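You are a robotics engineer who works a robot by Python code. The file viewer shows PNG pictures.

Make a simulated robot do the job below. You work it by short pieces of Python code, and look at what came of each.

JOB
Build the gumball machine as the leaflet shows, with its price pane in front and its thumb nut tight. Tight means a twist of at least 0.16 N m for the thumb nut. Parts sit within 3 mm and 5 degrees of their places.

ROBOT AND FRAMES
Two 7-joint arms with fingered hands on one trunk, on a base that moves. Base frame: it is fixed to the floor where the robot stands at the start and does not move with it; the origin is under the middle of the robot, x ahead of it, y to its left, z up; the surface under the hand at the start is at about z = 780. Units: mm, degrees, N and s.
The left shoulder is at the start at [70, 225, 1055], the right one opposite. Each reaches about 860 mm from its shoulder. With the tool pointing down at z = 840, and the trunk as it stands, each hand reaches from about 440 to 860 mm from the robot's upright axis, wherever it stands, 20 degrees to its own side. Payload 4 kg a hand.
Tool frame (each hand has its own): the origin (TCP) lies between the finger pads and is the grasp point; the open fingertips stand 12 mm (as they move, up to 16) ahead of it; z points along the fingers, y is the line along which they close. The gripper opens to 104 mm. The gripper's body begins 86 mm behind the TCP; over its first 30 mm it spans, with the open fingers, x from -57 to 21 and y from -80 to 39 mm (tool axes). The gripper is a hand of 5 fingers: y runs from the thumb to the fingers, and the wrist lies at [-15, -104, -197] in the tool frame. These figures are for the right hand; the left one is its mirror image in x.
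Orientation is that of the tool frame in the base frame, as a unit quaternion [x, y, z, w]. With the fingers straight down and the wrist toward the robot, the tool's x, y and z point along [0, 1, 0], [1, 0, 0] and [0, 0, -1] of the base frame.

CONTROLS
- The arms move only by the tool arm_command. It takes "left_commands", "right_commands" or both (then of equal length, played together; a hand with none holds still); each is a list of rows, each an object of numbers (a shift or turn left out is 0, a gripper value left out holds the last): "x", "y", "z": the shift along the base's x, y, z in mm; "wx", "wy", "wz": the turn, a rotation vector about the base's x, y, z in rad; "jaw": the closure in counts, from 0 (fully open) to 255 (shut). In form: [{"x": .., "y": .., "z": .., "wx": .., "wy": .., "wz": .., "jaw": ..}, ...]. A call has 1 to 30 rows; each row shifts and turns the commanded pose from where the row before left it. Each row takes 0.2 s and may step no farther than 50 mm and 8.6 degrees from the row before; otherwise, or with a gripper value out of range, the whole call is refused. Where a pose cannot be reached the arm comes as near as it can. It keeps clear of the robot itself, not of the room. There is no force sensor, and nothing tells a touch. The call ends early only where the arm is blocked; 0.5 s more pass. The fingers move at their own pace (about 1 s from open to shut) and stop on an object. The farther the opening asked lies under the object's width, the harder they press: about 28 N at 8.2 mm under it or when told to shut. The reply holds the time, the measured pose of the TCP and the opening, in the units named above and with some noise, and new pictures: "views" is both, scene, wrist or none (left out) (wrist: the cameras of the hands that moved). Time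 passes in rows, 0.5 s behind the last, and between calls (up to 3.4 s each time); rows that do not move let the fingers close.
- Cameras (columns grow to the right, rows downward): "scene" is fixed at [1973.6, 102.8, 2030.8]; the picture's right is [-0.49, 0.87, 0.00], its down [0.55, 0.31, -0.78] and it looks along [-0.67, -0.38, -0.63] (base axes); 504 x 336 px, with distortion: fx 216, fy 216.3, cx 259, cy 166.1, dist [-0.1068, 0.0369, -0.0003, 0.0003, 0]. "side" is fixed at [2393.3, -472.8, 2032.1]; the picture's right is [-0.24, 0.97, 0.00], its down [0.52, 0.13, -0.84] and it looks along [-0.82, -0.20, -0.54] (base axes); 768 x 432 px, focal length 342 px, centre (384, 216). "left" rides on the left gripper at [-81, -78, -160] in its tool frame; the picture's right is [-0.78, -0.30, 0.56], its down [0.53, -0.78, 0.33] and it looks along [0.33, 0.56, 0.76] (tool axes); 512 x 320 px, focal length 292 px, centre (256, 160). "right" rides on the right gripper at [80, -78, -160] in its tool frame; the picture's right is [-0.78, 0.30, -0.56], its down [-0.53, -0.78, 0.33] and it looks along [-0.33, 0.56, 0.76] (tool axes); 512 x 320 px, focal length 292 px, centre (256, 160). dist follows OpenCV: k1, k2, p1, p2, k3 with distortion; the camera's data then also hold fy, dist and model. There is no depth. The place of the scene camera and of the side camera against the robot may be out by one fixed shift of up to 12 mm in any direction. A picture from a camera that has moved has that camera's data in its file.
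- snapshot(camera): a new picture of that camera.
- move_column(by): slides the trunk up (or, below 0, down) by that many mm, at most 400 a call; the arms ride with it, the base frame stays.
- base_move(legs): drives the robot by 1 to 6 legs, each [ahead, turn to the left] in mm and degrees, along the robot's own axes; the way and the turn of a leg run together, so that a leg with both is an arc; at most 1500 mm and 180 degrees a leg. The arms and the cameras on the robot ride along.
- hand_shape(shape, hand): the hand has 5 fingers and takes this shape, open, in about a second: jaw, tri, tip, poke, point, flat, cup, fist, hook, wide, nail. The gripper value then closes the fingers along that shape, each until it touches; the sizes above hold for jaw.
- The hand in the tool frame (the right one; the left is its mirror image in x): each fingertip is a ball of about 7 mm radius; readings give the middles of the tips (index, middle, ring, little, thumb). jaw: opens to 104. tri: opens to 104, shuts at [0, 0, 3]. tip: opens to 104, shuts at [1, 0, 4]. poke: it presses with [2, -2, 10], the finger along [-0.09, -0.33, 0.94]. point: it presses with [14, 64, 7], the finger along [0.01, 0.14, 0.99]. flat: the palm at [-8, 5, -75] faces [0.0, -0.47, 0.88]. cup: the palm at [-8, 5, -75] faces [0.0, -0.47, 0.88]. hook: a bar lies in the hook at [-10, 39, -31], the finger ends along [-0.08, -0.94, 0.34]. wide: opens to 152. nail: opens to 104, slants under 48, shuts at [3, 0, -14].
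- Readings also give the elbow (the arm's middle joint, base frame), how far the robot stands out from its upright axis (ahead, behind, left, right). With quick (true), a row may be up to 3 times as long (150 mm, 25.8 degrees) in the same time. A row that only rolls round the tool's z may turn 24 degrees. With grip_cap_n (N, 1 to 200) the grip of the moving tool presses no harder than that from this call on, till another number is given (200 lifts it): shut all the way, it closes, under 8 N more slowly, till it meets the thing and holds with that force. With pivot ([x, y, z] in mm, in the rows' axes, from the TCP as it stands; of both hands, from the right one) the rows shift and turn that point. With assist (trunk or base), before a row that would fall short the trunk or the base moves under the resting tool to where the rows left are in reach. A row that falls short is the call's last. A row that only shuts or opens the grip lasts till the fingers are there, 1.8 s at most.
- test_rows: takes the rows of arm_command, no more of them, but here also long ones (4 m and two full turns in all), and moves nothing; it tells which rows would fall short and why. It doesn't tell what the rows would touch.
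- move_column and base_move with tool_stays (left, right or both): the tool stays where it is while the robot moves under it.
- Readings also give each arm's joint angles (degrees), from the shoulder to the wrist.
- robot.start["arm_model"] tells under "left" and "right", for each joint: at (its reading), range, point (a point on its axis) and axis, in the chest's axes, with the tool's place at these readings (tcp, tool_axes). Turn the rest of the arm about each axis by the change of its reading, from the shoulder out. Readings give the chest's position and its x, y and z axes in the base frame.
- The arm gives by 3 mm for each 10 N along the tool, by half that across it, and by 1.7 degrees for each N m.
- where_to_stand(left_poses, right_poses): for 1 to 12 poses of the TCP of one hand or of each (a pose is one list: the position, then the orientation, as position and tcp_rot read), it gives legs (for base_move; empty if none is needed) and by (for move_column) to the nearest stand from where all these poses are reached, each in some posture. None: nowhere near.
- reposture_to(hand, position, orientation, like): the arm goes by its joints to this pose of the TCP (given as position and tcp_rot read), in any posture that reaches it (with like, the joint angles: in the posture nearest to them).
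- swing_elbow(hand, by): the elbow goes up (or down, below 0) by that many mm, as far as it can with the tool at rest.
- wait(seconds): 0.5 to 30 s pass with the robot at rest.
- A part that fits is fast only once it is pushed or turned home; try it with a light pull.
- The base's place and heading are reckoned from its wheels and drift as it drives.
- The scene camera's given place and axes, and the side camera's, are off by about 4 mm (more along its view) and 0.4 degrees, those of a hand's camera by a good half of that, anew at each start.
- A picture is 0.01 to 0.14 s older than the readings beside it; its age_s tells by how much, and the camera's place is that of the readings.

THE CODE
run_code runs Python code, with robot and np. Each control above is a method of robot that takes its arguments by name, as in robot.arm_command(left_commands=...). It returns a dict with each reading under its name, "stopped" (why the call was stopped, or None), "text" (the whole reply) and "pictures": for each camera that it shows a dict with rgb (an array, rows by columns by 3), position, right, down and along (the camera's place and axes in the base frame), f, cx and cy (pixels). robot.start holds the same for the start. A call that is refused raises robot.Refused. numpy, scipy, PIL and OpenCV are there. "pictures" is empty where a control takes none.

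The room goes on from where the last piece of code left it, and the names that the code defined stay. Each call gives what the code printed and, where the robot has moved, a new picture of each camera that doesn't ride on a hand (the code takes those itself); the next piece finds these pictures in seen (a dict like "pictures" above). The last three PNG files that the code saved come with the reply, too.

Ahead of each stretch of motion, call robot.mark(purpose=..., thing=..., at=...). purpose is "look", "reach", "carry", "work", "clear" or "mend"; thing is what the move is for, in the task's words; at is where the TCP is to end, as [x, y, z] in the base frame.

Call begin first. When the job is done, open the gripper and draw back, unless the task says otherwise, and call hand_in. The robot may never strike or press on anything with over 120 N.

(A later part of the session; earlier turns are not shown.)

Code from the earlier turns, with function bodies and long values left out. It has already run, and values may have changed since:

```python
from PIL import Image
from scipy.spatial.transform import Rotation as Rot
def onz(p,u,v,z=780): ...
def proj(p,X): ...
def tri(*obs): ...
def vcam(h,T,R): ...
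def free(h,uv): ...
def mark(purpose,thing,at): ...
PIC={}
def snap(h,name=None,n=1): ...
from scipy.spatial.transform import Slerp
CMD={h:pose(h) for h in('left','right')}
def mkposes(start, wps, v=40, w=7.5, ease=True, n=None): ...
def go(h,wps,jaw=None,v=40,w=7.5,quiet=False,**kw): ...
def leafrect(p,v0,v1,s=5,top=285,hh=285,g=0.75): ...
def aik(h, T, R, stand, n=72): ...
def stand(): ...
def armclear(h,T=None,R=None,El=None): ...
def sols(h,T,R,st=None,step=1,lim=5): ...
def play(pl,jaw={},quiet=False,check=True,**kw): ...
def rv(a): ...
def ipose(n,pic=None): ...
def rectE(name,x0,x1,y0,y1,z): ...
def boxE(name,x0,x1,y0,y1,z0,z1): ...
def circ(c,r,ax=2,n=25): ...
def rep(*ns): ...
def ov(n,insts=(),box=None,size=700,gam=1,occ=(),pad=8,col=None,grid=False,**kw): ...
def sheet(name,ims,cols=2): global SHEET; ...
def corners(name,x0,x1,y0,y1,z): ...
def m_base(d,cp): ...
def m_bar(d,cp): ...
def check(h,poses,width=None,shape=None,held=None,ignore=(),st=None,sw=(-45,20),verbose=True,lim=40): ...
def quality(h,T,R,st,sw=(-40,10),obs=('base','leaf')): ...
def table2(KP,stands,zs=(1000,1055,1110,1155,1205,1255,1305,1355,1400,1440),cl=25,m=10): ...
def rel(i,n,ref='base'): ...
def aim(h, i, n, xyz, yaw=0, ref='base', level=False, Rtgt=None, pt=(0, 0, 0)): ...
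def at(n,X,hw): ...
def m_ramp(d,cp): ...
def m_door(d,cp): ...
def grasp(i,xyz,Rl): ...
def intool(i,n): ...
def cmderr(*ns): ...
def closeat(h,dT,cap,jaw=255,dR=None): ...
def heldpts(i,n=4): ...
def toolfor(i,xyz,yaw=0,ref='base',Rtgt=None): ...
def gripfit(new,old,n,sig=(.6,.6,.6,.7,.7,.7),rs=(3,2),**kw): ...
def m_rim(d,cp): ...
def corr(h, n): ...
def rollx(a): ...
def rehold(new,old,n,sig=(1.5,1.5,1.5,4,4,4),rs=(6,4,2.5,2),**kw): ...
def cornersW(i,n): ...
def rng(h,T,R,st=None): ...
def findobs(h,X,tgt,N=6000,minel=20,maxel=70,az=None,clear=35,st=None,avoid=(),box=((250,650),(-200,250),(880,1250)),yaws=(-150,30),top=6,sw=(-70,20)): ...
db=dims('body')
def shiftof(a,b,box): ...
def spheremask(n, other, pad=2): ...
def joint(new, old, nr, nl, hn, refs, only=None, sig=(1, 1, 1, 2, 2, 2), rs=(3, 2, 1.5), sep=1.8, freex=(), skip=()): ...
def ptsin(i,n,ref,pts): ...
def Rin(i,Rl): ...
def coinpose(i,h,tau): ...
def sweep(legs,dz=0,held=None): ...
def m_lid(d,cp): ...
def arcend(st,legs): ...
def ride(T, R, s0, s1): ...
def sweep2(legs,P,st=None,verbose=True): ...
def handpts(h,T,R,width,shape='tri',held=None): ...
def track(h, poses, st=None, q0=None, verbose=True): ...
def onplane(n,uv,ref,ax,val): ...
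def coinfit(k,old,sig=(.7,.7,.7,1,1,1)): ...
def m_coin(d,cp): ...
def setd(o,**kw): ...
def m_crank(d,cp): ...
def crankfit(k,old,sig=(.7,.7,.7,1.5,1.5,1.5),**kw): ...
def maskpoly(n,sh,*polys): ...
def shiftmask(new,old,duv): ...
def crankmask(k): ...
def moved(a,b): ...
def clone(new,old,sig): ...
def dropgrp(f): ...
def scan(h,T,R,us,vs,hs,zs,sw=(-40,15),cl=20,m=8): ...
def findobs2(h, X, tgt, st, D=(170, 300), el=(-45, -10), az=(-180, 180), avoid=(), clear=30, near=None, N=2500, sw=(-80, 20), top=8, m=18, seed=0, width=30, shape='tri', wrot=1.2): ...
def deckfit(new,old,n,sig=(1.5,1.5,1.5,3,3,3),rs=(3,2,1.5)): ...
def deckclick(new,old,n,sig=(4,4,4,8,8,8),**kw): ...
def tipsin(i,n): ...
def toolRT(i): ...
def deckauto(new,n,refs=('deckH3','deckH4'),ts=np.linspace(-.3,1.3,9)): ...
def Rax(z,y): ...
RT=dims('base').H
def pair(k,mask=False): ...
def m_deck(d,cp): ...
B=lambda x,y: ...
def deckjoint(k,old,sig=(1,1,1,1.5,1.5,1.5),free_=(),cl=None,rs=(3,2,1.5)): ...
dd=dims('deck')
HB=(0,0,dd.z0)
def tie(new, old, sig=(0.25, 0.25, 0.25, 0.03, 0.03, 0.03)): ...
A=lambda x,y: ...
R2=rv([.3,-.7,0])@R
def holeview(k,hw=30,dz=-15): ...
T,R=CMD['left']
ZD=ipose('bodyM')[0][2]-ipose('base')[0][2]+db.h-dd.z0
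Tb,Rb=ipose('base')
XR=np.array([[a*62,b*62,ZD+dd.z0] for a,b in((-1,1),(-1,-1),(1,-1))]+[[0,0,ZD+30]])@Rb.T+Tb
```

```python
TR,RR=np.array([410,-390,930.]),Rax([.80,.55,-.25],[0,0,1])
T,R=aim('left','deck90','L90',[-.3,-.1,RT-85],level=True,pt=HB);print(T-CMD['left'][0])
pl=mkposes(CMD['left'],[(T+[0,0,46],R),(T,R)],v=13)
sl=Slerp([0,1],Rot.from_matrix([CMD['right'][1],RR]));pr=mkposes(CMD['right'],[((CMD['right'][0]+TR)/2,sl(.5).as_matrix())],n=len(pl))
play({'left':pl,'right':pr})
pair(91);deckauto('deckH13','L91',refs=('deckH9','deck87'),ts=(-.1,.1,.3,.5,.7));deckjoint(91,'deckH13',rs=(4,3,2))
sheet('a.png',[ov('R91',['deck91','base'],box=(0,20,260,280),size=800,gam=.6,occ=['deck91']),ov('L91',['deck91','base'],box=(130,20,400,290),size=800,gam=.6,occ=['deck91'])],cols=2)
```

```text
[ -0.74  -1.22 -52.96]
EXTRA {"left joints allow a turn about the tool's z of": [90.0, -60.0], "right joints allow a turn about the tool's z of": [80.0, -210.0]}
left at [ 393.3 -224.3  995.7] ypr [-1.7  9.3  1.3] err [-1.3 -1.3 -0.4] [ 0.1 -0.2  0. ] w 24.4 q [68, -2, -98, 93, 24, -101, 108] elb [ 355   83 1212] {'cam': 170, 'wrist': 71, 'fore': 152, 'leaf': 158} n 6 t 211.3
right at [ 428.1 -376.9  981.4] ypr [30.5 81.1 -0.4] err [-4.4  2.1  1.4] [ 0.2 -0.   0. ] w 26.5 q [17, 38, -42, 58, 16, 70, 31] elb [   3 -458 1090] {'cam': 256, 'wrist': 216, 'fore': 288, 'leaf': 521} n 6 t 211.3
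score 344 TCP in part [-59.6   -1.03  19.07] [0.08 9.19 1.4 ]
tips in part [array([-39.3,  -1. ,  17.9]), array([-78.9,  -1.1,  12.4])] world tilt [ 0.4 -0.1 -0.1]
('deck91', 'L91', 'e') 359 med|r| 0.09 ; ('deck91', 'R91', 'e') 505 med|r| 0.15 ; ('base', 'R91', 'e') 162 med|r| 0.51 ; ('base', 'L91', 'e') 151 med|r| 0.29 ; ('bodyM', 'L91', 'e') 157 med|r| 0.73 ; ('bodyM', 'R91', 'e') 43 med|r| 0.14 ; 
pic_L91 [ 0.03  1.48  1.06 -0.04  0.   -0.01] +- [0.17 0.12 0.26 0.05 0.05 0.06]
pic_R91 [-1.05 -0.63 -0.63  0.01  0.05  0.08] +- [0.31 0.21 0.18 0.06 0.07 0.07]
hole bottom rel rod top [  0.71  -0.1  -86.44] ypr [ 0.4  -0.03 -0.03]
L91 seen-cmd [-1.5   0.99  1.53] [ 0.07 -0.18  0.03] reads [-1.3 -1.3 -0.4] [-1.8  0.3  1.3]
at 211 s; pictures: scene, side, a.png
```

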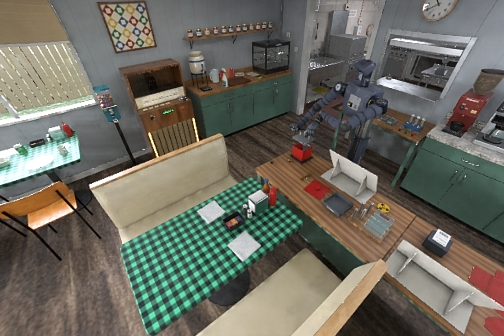

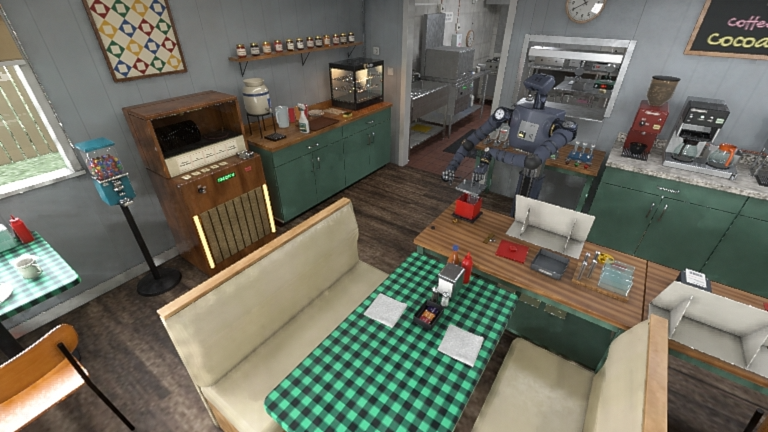

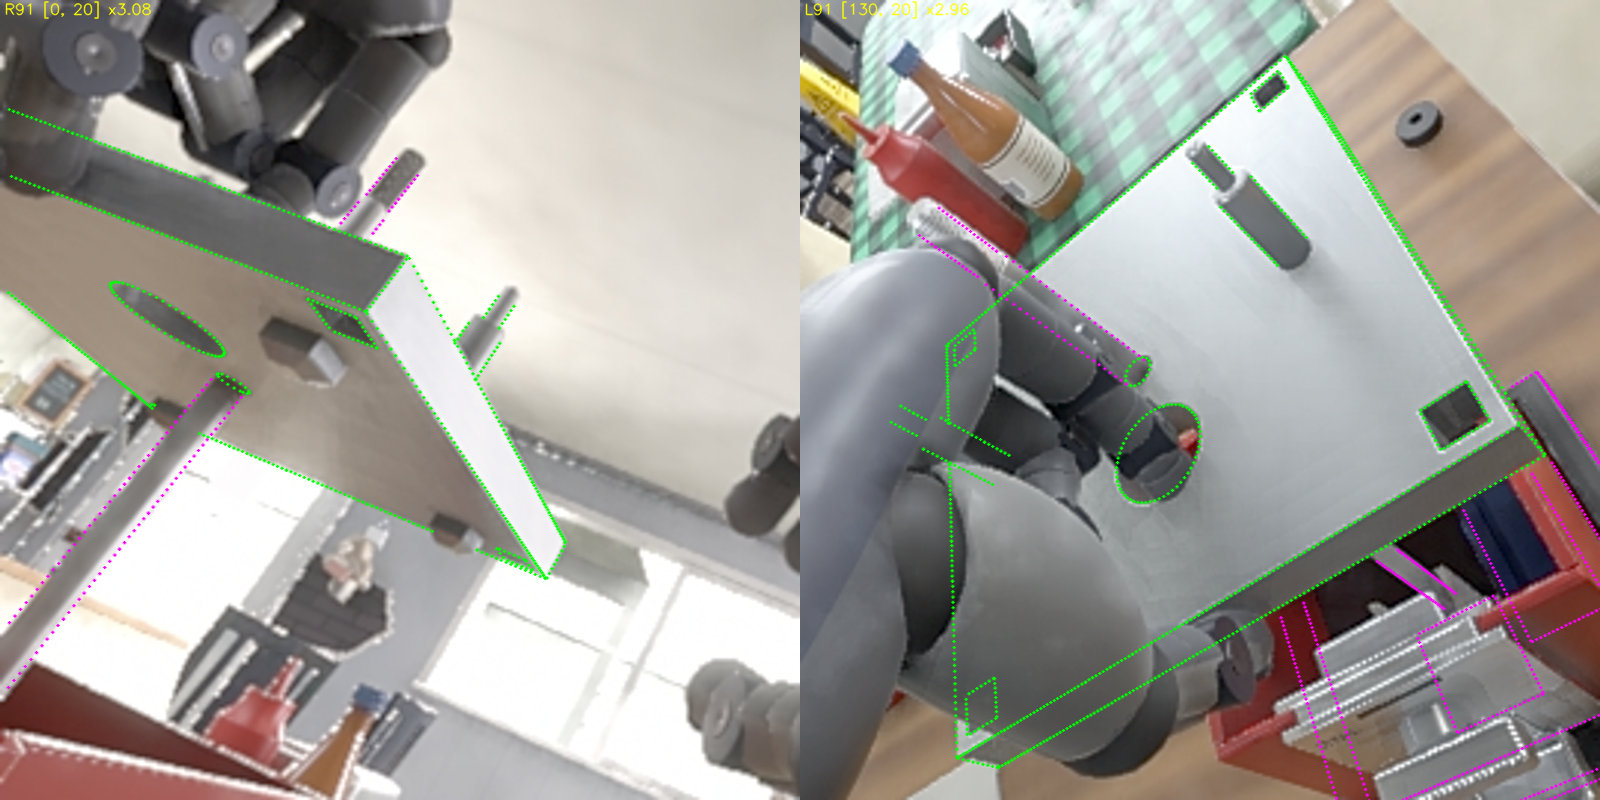

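```python
ZS=ZD+dd.z0
T,R=aim('left','deck91','L91',[0,-.1,ZS+11.5],yaw=-.1,level=True,pt=HB);print(T-CMD['left'][0])
pl=mkposes(CMD['left'],[(T,R)],v=15);pr=mkposes(CMD['right'],[(TR,RR)],n=len(pl))
play({'left':pl,'right':pr})
pair(92);deckauto('deckH14','L92',refs=('deckH9','deck87'),ts=(-.1,.1,.3,.5,.7));deckjoint(92,'deckH14',rs=(4,3,2))
print(rel('deck92','L92','bodyM'))
sheet('a.png',[ov('R92',['deck92','bodyM'],box=(0,60,240,300),size=900,gam=.6,occ=['deck92','bodyM']),ov('L92',['deck92','bodyM'],box=(200,60,460,320),size=900,gam=.6,occ=['deck92','bodyM'])],cols=2)
```

```text
[ -0.7    0.53 -70.57]
EXTRA {"left joints allow a turn about the tool's z of": [90.0, -40.0], "right joints allow a turn about the tool's z of": [90.0, -220.0]}
left at [ 391.1 -223.7  928. ] ypr [-2.1  9.3  1.3] err [-2.8 -1.2  2.5] [ 0.1 -0.2  0.1] w 24.4 q [56, -2, -97, 86, 12, -96, 104] elb [ 324   93 1157] {'cam': 160, 'wrist': 72, 'fore': 139, 'leaf': 142} n 6 t 213.6
right at [ 407.  -388.8  931.6] ypr [34.8 76.1 -0.5] err [-3.   1.2  1.6] [ 0.2 -0.5 -0.1] w 26.5 q [20, 36, -47, 46, 12, 77, 35] elb [  17 -454 1088] {'cam': 292, 'wrist': 241, 'fore': 320, 'leaf': 547} n 6 t 213.6
score 328 TCP in part [-59.54  -0.85  19.1 ] [-0.26  9.45  1.66]
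tips in part [array([-39.3,  -0.9,  18. ]), array([-78.8,  -0.8,  12.4])] world tilt [ 0.2  0.1 -0.3]
('deck92', 'L92', 'e') 351 med|r| 0.14 ; ('deck92', 'R92', 'e') 435 med|r| 0.21 ; ('base', 'R92', 'e') 140 med|r| 0.60 ; ('base', 'L92', 'e') 199 med|r| 0.21 ; ('bodyM', 'L92', 'e') 43 med|r| 0.14 ; ('bodyM', 'R92', 'e') 167 med|r| 0.08 ; 
pic_L92 [ 0.21  0.71  0.58 -0.06 -0.11 -0.08] +- [0.17 0.1  0.31 0.05 0.06 0.06]
pic_R92 [-0.69  0.02 -0.79 -0.18 -0.03  0.08] +- [0.3  0.27 0.3  0.06 0.06 0.05]
hole bottom rel rod top [  -0.66   -0.87 -155.57] ypr [ 0.13 -0.04 -0.39]
L92 seen-cmd [-2.49  0.23  3.53] [ 0.05 -0.32  0.03] reads [-2.8 -1.2  2.5] [-2.6  0.2  3.4]
(array([ -0.47,  -0.53, 113.92]), array([ 0.23,  0.37, -0.29]))
at 214 s; pictures: scene, side, a.png
```

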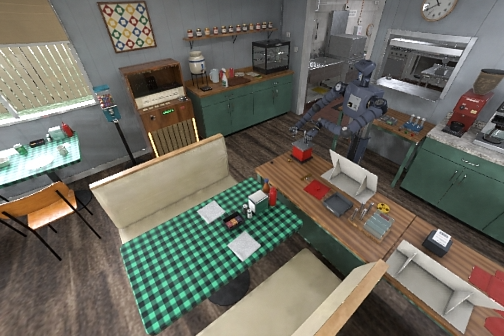

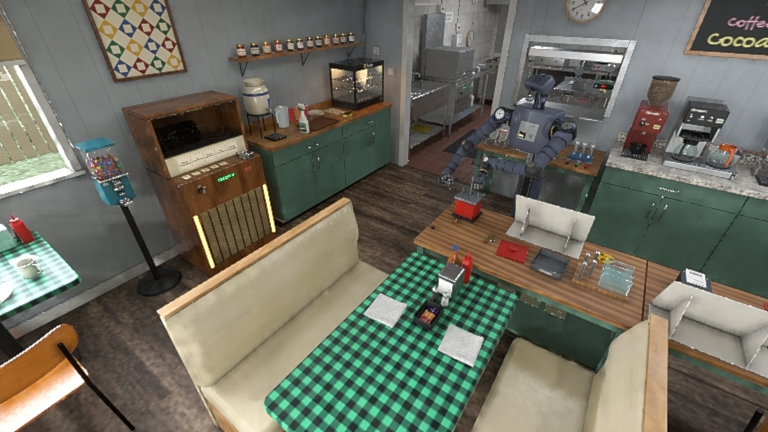

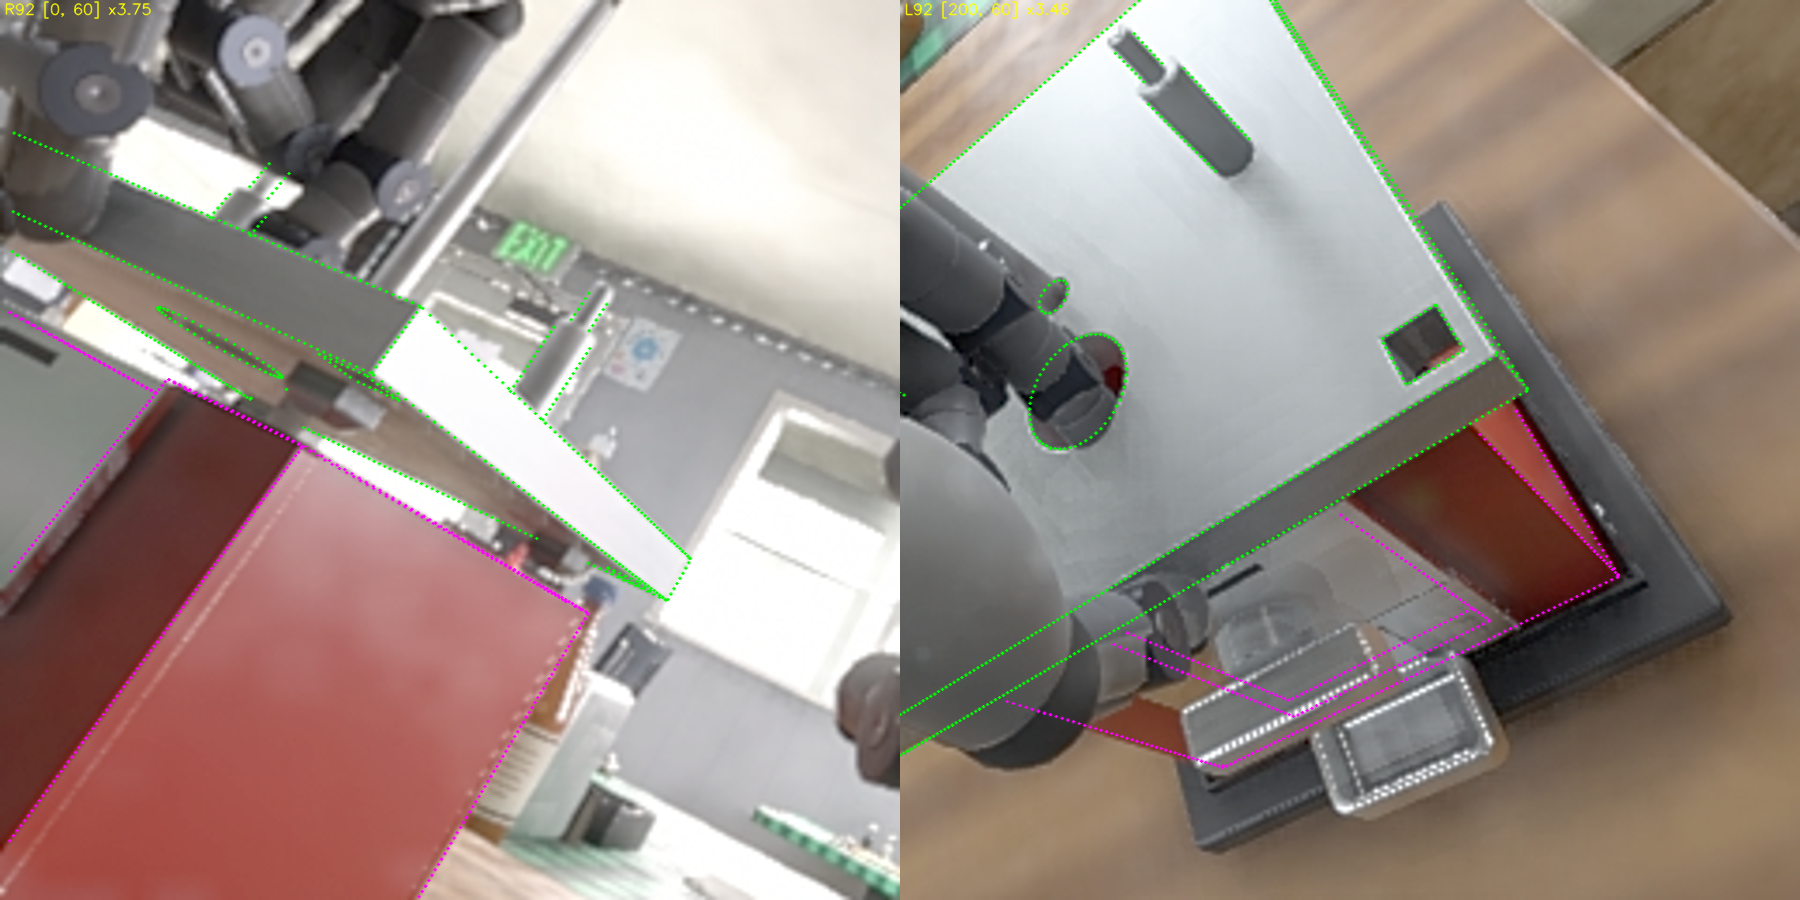

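```python
T,R=aim('left','deck92','L92',[0,0,db.h-0.5],ref='bodyM',level=True,pt=HB);print(T-CMD['left'][0])
go('left',[(T,R)],v=4)
pair(93);tie('R93','R92');deckauto('deckH15','L93',refs=('deckH9','deck87'),ts=(-.1,.1,.3,.5,.7));deckjoint(93,'deckH15',rs=(4,3,2))
print(rel('deck93','L93','bodyM'),db.h-dd.z0)
sheet('a.png',[ov('R93',['deck93','bodyM'],box=(0,60,240,300),size=900,gam=.6,occ=['deck93','bodyM']),ov('R93',[],box=(0,100,200,260),size=900,gam=.6)],cols=2)
```

```text
[  0.49   0.64 -13.85]
EXTRA {"left joints allow a turn about the tool's z of": [90.0, -40.0]}
left at [ 391.4 -223.1  915.5] ypr [-2.2  9.6  1.3] err [-3.  -1.3  3.8] [-0.2 -0.1  0.2] w 24.4 q [53, -2, -95, 84, 8, -95, 102] elb [ 315   97 1138] {'cam': 160, 'wrist': 73, 'fore': 139, 'leaf': 139} n 5 t 215.0
score 343 TCP in part [-59.79  -0.9   18.99] [-0.17  9.43  1.25]
tips in part [array([-39. ,  -0.9,  19.5]), array([-79. ,  -0.9,  12.2])] world tilt [ 0.1 -0.2  0.1]
('deck93', 'L93', 'e') 346 med|r| 0.12 ; ('deck93', 'R93', 'e') 349 med|r| 0.26 ; ('base', 'R93', 'e') 163 med|r| 0.64 ; ('base', 'L93', 'e') 225 med|r| 0.28 ; ('bodyM', 'L93', 'e') 37 med|r| 0.08 ; ('bodyM', 'R93', 'e') 165 med|r| 0.08 ; 
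pic_L93 [ 0.63  2.02  0.95  0.01 -0.06 -0.06] +- [0.16 0.09 0.29 0.05 0.06 0.06]
pic_R93 [-0.87  0.1  -0.79 -0.19 -0.04  0.09] +- [0.17 0.14 0.22 0.03 0.03 0.03]
hole bottom rel rod top [   0.34   -0.16 -168.21] ypr [-0.16 -0.28 -0.28]
L93 seen-cmd [-2.22  0.54  4.44] [-0.18 -0.19  0.13] reads [-3.  -1.3  3.8] [-2.7 -1.7  3.1]
(array([  0.47,   0.22, 101.28]), array([-0.06,  0.13, -0.18])) 100.94637416486523
at 215 s; pictures: scene, side, a.png
```

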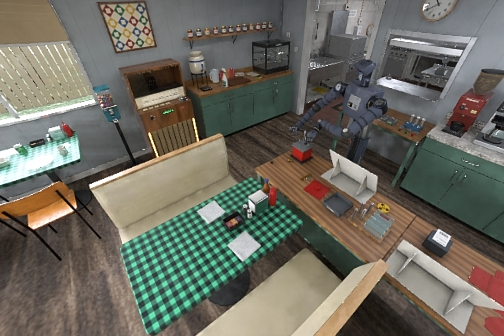

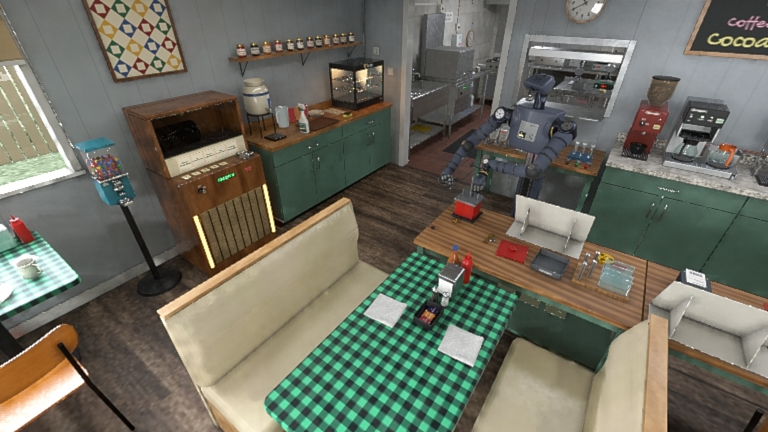

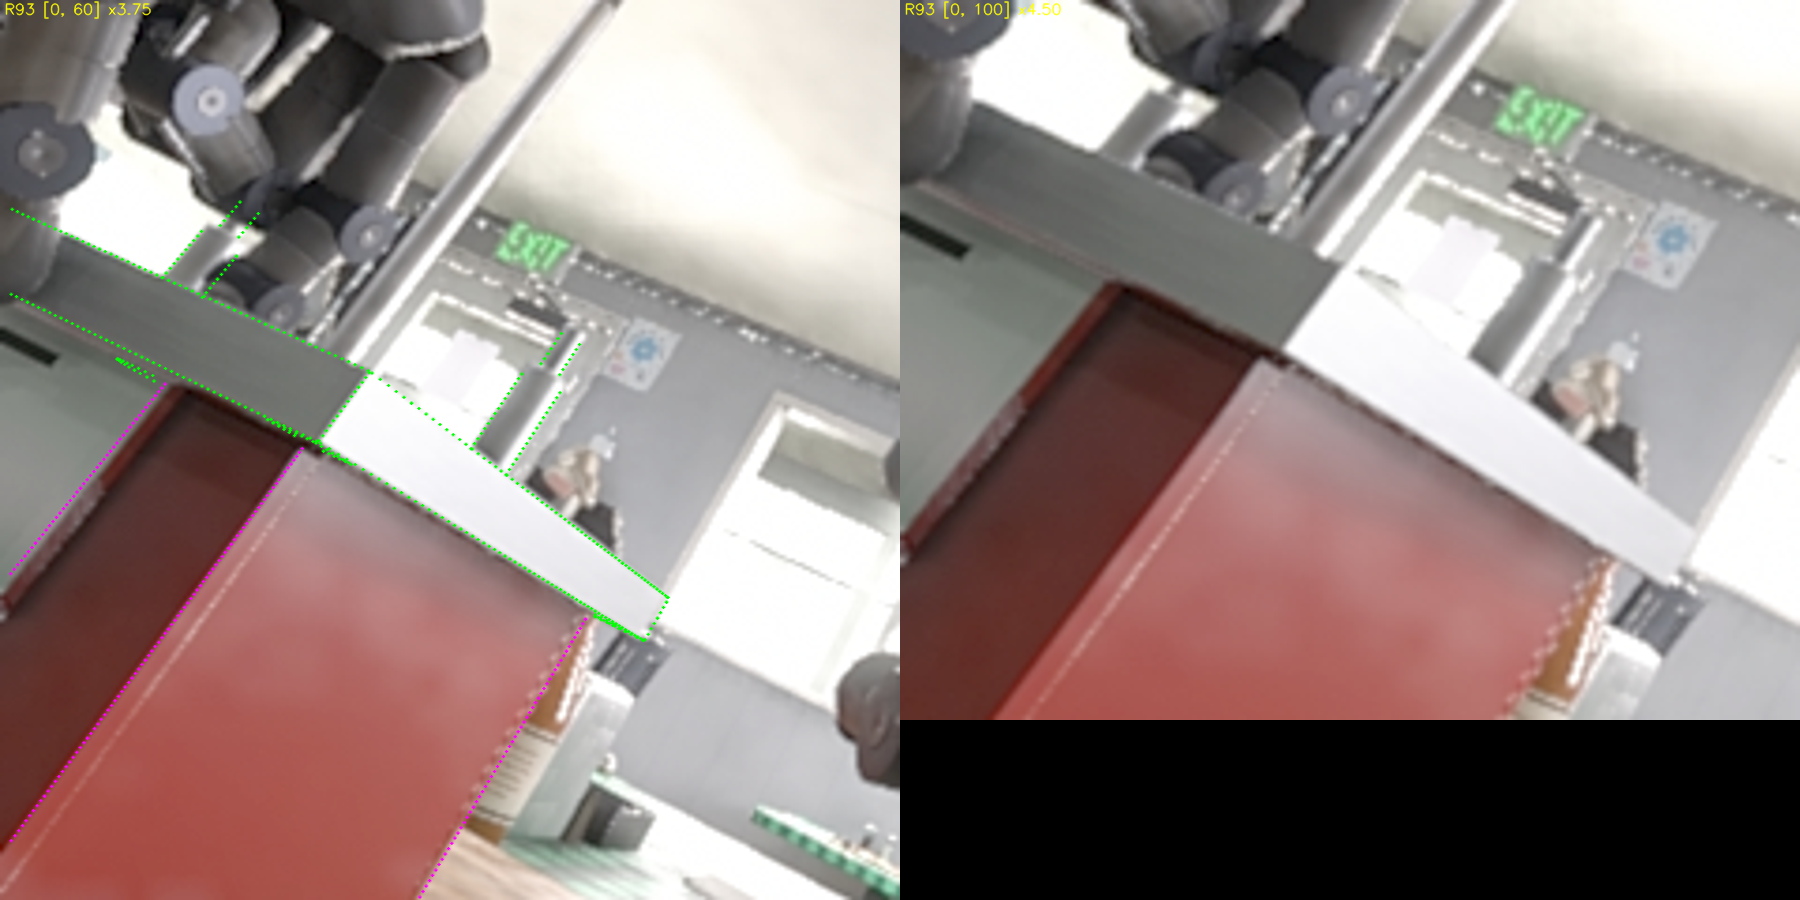

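```python
import os,time
import inspect
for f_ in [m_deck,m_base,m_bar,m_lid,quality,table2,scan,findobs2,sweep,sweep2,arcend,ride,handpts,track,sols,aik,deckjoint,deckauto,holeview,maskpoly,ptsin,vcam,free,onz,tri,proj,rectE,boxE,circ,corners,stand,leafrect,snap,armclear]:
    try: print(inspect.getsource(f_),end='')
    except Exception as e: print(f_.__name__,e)
rep('d_deck','d_base','d_bar','d_lid','table')
```

```text
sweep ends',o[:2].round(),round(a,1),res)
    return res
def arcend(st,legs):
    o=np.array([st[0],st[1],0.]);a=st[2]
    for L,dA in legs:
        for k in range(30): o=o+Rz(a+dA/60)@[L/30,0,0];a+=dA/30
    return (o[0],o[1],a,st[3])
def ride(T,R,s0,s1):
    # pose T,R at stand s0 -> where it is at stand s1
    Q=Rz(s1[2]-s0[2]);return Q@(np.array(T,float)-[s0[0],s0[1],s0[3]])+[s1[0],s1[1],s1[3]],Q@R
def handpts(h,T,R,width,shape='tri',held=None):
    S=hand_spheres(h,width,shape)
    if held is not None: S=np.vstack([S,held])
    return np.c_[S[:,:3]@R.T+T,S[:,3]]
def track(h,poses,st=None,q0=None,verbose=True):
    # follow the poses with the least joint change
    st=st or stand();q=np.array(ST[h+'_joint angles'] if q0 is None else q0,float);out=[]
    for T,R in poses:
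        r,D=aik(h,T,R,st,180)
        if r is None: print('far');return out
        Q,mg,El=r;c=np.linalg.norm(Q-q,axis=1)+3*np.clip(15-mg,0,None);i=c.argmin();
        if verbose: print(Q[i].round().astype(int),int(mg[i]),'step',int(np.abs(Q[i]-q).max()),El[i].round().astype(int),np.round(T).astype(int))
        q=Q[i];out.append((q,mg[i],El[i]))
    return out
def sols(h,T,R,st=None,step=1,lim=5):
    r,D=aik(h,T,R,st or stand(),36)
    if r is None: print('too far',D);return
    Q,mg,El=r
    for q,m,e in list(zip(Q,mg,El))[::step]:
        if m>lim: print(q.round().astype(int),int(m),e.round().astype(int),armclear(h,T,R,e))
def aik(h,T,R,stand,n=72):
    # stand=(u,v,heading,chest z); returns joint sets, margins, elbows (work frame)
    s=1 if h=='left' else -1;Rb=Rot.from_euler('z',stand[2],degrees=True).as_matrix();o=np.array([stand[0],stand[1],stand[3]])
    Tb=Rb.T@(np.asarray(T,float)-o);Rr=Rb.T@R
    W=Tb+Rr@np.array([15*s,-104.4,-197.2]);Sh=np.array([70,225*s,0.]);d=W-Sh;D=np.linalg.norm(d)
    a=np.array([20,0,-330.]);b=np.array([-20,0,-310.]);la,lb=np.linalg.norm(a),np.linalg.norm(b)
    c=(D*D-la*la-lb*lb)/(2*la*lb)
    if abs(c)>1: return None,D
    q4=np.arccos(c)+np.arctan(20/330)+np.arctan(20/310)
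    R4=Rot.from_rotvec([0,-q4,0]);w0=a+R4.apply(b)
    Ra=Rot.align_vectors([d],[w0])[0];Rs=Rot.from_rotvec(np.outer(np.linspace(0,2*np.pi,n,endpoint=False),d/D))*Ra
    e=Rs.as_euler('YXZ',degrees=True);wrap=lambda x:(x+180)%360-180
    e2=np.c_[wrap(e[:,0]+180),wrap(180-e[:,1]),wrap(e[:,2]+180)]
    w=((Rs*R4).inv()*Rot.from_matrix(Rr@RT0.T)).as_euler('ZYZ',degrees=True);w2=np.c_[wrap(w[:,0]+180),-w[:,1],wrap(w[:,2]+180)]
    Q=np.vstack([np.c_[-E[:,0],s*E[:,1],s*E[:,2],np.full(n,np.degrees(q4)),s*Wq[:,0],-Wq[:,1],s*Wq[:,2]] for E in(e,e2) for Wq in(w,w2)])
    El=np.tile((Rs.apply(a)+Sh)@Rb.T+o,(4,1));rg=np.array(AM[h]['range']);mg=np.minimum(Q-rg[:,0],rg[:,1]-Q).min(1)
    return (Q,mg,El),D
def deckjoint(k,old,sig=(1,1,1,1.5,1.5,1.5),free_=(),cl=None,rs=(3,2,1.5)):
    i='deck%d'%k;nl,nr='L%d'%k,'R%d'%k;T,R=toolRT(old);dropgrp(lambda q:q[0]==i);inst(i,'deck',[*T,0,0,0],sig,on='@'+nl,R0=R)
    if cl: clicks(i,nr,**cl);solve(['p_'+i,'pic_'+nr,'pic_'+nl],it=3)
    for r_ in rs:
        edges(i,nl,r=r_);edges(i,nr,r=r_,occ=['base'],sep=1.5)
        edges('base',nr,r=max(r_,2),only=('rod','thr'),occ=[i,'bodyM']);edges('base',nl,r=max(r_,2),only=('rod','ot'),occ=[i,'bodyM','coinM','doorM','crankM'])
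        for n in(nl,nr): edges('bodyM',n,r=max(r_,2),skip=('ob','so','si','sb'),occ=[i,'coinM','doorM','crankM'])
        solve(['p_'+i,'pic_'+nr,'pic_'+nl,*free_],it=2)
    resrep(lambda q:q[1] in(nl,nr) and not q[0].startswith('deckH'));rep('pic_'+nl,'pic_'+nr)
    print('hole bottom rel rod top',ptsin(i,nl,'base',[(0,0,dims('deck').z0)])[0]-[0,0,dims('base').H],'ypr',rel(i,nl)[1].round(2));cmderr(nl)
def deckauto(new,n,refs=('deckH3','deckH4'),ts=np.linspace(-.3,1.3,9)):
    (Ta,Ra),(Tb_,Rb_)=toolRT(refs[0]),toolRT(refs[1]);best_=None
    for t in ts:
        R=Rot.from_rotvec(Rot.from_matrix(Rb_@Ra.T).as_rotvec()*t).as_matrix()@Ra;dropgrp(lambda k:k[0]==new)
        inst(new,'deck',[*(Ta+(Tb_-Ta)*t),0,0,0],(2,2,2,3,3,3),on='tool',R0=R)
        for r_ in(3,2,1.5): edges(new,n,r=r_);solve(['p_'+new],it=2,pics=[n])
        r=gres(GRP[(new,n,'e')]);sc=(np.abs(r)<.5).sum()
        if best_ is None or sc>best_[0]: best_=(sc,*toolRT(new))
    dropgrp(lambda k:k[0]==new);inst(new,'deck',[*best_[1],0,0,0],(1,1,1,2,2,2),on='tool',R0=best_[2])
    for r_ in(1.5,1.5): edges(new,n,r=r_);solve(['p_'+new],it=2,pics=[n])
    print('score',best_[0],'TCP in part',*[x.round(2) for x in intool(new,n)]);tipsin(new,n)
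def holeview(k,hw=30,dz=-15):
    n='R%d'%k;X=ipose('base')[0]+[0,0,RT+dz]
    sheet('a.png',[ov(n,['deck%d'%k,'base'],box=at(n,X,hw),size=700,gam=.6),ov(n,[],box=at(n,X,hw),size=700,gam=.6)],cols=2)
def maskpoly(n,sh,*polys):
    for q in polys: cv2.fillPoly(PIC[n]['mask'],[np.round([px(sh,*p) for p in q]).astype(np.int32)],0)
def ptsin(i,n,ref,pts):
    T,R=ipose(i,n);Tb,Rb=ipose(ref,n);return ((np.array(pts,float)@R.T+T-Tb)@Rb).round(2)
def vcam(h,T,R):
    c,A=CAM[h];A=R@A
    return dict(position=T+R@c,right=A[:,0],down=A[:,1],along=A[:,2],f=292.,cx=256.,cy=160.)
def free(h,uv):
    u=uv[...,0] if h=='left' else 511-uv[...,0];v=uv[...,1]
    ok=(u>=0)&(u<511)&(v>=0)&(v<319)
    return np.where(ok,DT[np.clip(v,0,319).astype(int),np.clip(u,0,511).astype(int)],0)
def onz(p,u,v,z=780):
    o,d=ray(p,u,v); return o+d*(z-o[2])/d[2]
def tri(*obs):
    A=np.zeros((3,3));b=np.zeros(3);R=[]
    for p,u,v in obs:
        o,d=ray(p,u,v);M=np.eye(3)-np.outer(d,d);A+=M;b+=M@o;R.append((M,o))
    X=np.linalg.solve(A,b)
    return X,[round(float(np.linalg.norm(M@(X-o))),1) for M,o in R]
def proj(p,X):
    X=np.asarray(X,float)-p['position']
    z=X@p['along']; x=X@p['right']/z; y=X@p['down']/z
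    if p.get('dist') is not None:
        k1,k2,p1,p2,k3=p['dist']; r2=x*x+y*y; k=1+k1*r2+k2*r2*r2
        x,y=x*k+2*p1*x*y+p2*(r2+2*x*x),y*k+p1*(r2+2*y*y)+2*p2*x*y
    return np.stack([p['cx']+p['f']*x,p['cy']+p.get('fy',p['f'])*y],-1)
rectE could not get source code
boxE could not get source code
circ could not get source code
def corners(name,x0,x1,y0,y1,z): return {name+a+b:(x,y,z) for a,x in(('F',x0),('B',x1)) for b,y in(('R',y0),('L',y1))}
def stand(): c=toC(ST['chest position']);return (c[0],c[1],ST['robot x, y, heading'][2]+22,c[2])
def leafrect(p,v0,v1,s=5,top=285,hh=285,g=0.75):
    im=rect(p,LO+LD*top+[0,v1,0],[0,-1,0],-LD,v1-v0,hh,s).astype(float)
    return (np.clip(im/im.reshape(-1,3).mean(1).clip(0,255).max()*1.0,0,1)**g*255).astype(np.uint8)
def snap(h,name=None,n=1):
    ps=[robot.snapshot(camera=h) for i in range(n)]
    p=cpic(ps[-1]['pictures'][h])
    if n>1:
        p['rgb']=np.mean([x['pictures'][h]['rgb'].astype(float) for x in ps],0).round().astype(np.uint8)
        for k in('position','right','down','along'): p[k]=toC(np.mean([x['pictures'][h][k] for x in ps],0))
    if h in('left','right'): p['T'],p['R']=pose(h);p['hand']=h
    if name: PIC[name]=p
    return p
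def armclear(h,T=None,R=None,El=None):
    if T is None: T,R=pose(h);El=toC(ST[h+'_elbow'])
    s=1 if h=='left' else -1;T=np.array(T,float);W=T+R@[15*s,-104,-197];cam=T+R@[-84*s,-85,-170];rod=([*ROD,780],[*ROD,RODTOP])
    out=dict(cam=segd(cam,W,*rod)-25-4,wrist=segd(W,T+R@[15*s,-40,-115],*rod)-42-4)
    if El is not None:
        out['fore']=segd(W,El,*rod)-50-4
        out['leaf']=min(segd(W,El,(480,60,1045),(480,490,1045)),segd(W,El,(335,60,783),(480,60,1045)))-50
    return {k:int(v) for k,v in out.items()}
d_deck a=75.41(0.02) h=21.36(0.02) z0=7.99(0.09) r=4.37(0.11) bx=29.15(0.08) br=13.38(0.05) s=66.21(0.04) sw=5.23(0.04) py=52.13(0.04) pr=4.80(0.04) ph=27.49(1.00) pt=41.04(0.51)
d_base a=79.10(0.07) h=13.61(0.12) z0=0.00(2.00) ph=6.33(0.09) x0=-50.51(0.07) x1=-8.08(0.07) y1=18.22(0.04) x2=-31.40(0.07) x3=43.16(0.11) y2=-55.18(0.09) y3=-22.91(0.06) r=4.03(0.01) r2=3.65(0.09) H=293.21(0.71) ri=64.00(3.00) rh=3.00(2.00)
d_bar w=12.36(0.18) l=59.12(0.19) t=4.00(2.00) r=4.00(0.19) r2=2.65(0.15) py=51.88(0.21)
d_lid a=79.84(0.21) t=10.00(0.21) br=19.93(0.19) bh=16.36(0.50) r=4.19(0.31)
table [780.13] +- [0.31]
at 215 s; pictures: none, as the robot has not moved
```

```python
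print(list(PIC))
Image.fromarray(leafrect(PIC['leaf1'],270,497,5,285,285)).save('a.png')
Image.fromarray(leafrect(PIC['leaf2'],160,400,5,285,285)).save('b.png')
Image.fromarray(leafrect(PIC['leaf3'],60,290,5,285,285)).save('c.png')
```

```text
['scene0', 'side0', 'left0', 'right0', 'L1', 'R1', 'leaf1', 'leaf2', 'leaf3', 'L2', 'L3', 'R3', 'R4', 'L4', 'R5', 'L5', 'R6', 'R7', 'L7', 'R8', 'L8', 'R9', 'R10', 'R11', 'R12', 'R13', 'L13', 'R14', 'R15', 'R16', 'R17', 'R18', 'L18', 'R19', 'L19', 'R20', 'R21', 'R22', 'R23', 'R24', 'R25', 'R26', 'R27', 'L27', 'R28', 'R29', 'R30', 'R31', 'R32', 'L33', 'R33', 'R34', 'R35', 'R36', 'L36', 'R37', 'L37', 'R38', 'L38', 'R39', 'L39', 'R40', 'L40', 'R41', 'L41', 'R42', 'L42', 'L43', 'L44', 'L45', 'R45', 'R46', 'L46', 'R47', 'L47', 'R48', 'R49', 'L49', 'R50', 'L51', 'R51', 'R52', 'L52', 'R53', 'L53', 'R54', 'L54', 'R55', 'L55', 'R56', 'L56', 'R57', 'L57', 'R58', 'L58', 'R59', 'L59', 'R60', 'R61', 'R62', 'L63', 'R63', 'R64', 'L64', 'R65', 'L65', 'R66', 'L66', 'R67', 'L67', 'R68', 'L68', 'R69', 'L69', 'R70', 'L70', 'R71', 'L71', 'L72', 'R72', 'L73', 'L74', 'L75', 'L76', 'L77', 'L78', 'L79', 'L80', 'L81', 'L82', 'L83', 'R83', 'R84', 'L84', 'R85', 'L85', 'R86', 'L86', 'R87', 'L87', 'R88', 'L88', 'R89', 'L89', 'R90', 'L90', 'R91', 'L91', 'R92', 'L92', 'R93', 'L93']
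at 215 s; pictures: a.png, b.png, c.png
```

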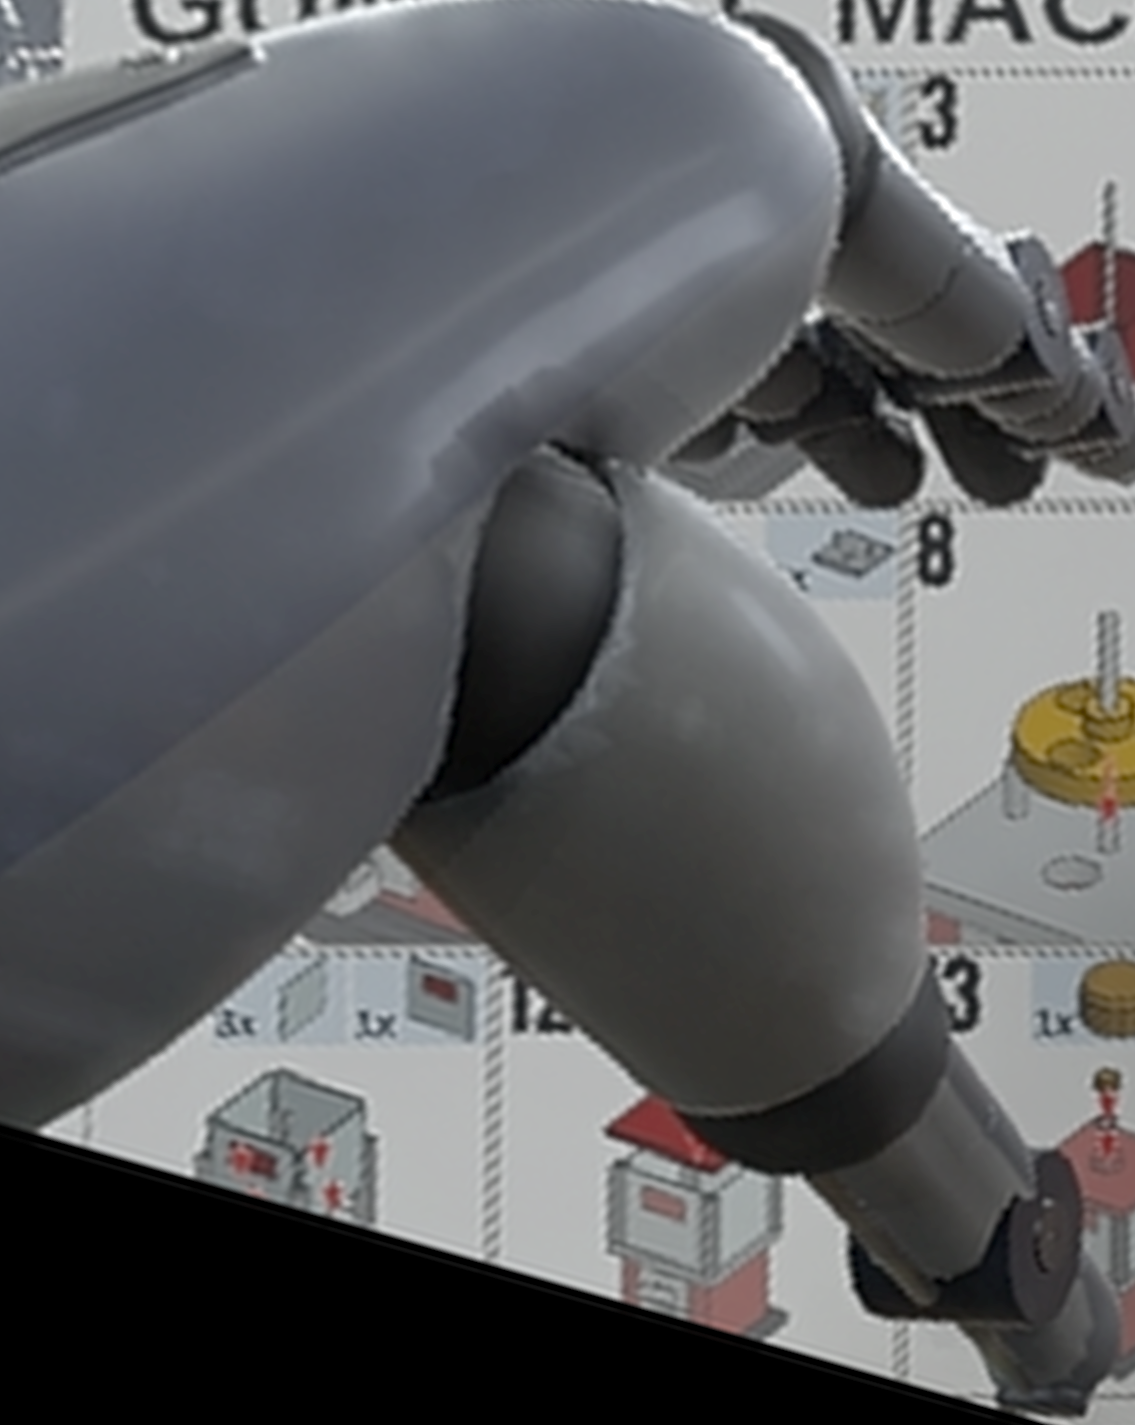

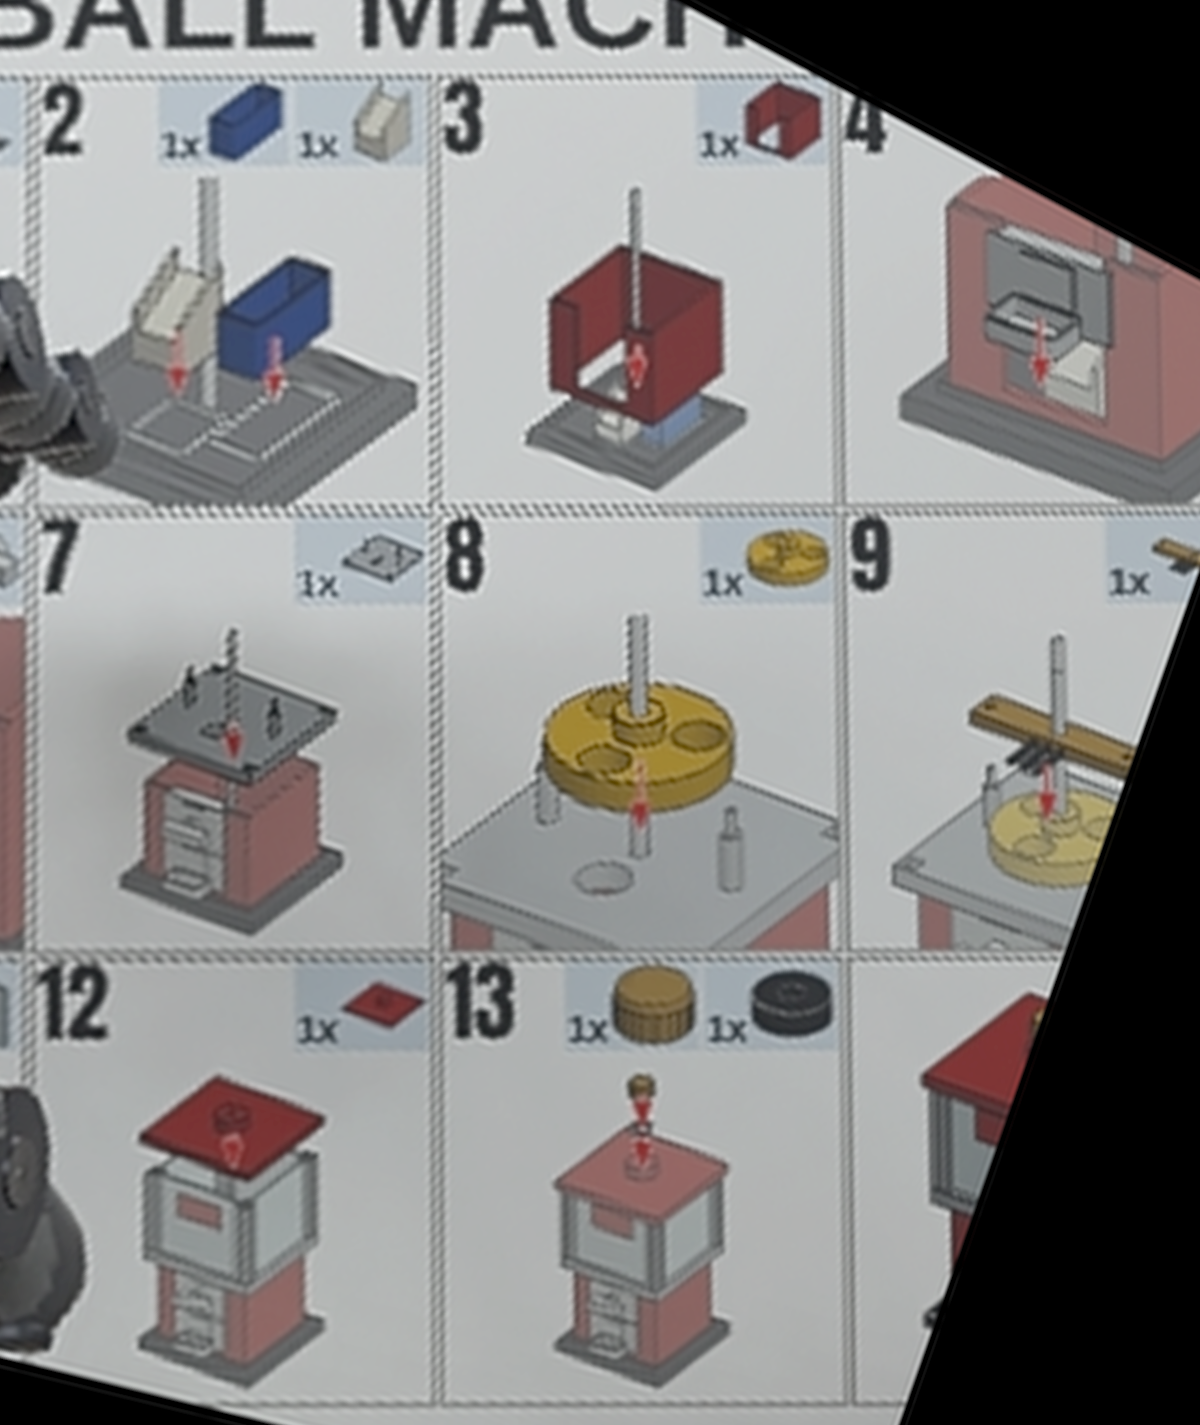

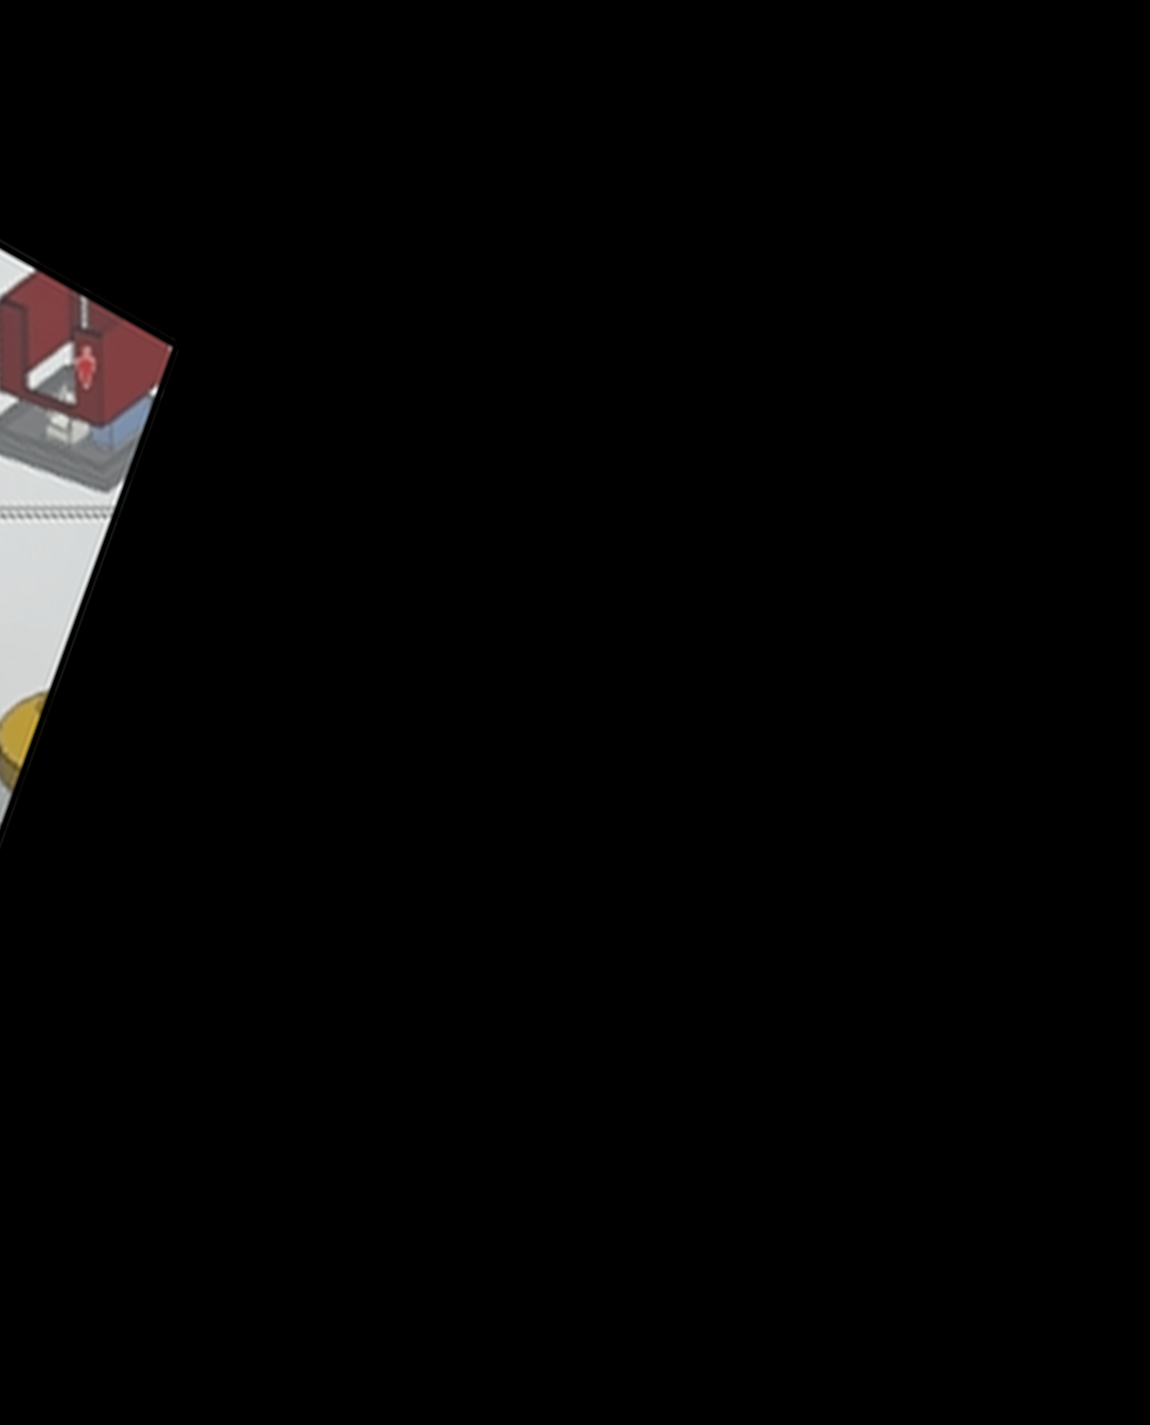

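```python
Image.fromarray(leafrect(PIC['leaf3'],280,497,5,200,200)).save('a.png')
Image.fromarray(leafrect(PIC['leaf1'],60,300,5,200,200)).save('b.png')
s1=snap('scene','sceneD',4);s2=snap('side','sideD',4)
im=np.vstack([np.array(Image.fromarray(s1['rgb']).resize((1512,1008),Image.BICUBIC)),np.array(Image.fromarray(s2['rgb']).resize((1512,850),Image.BICUBIC))])
Image.fromarray(im).save('c.png')
```

```text
at 215 s; pictures: a.png, b.png, c.png
```

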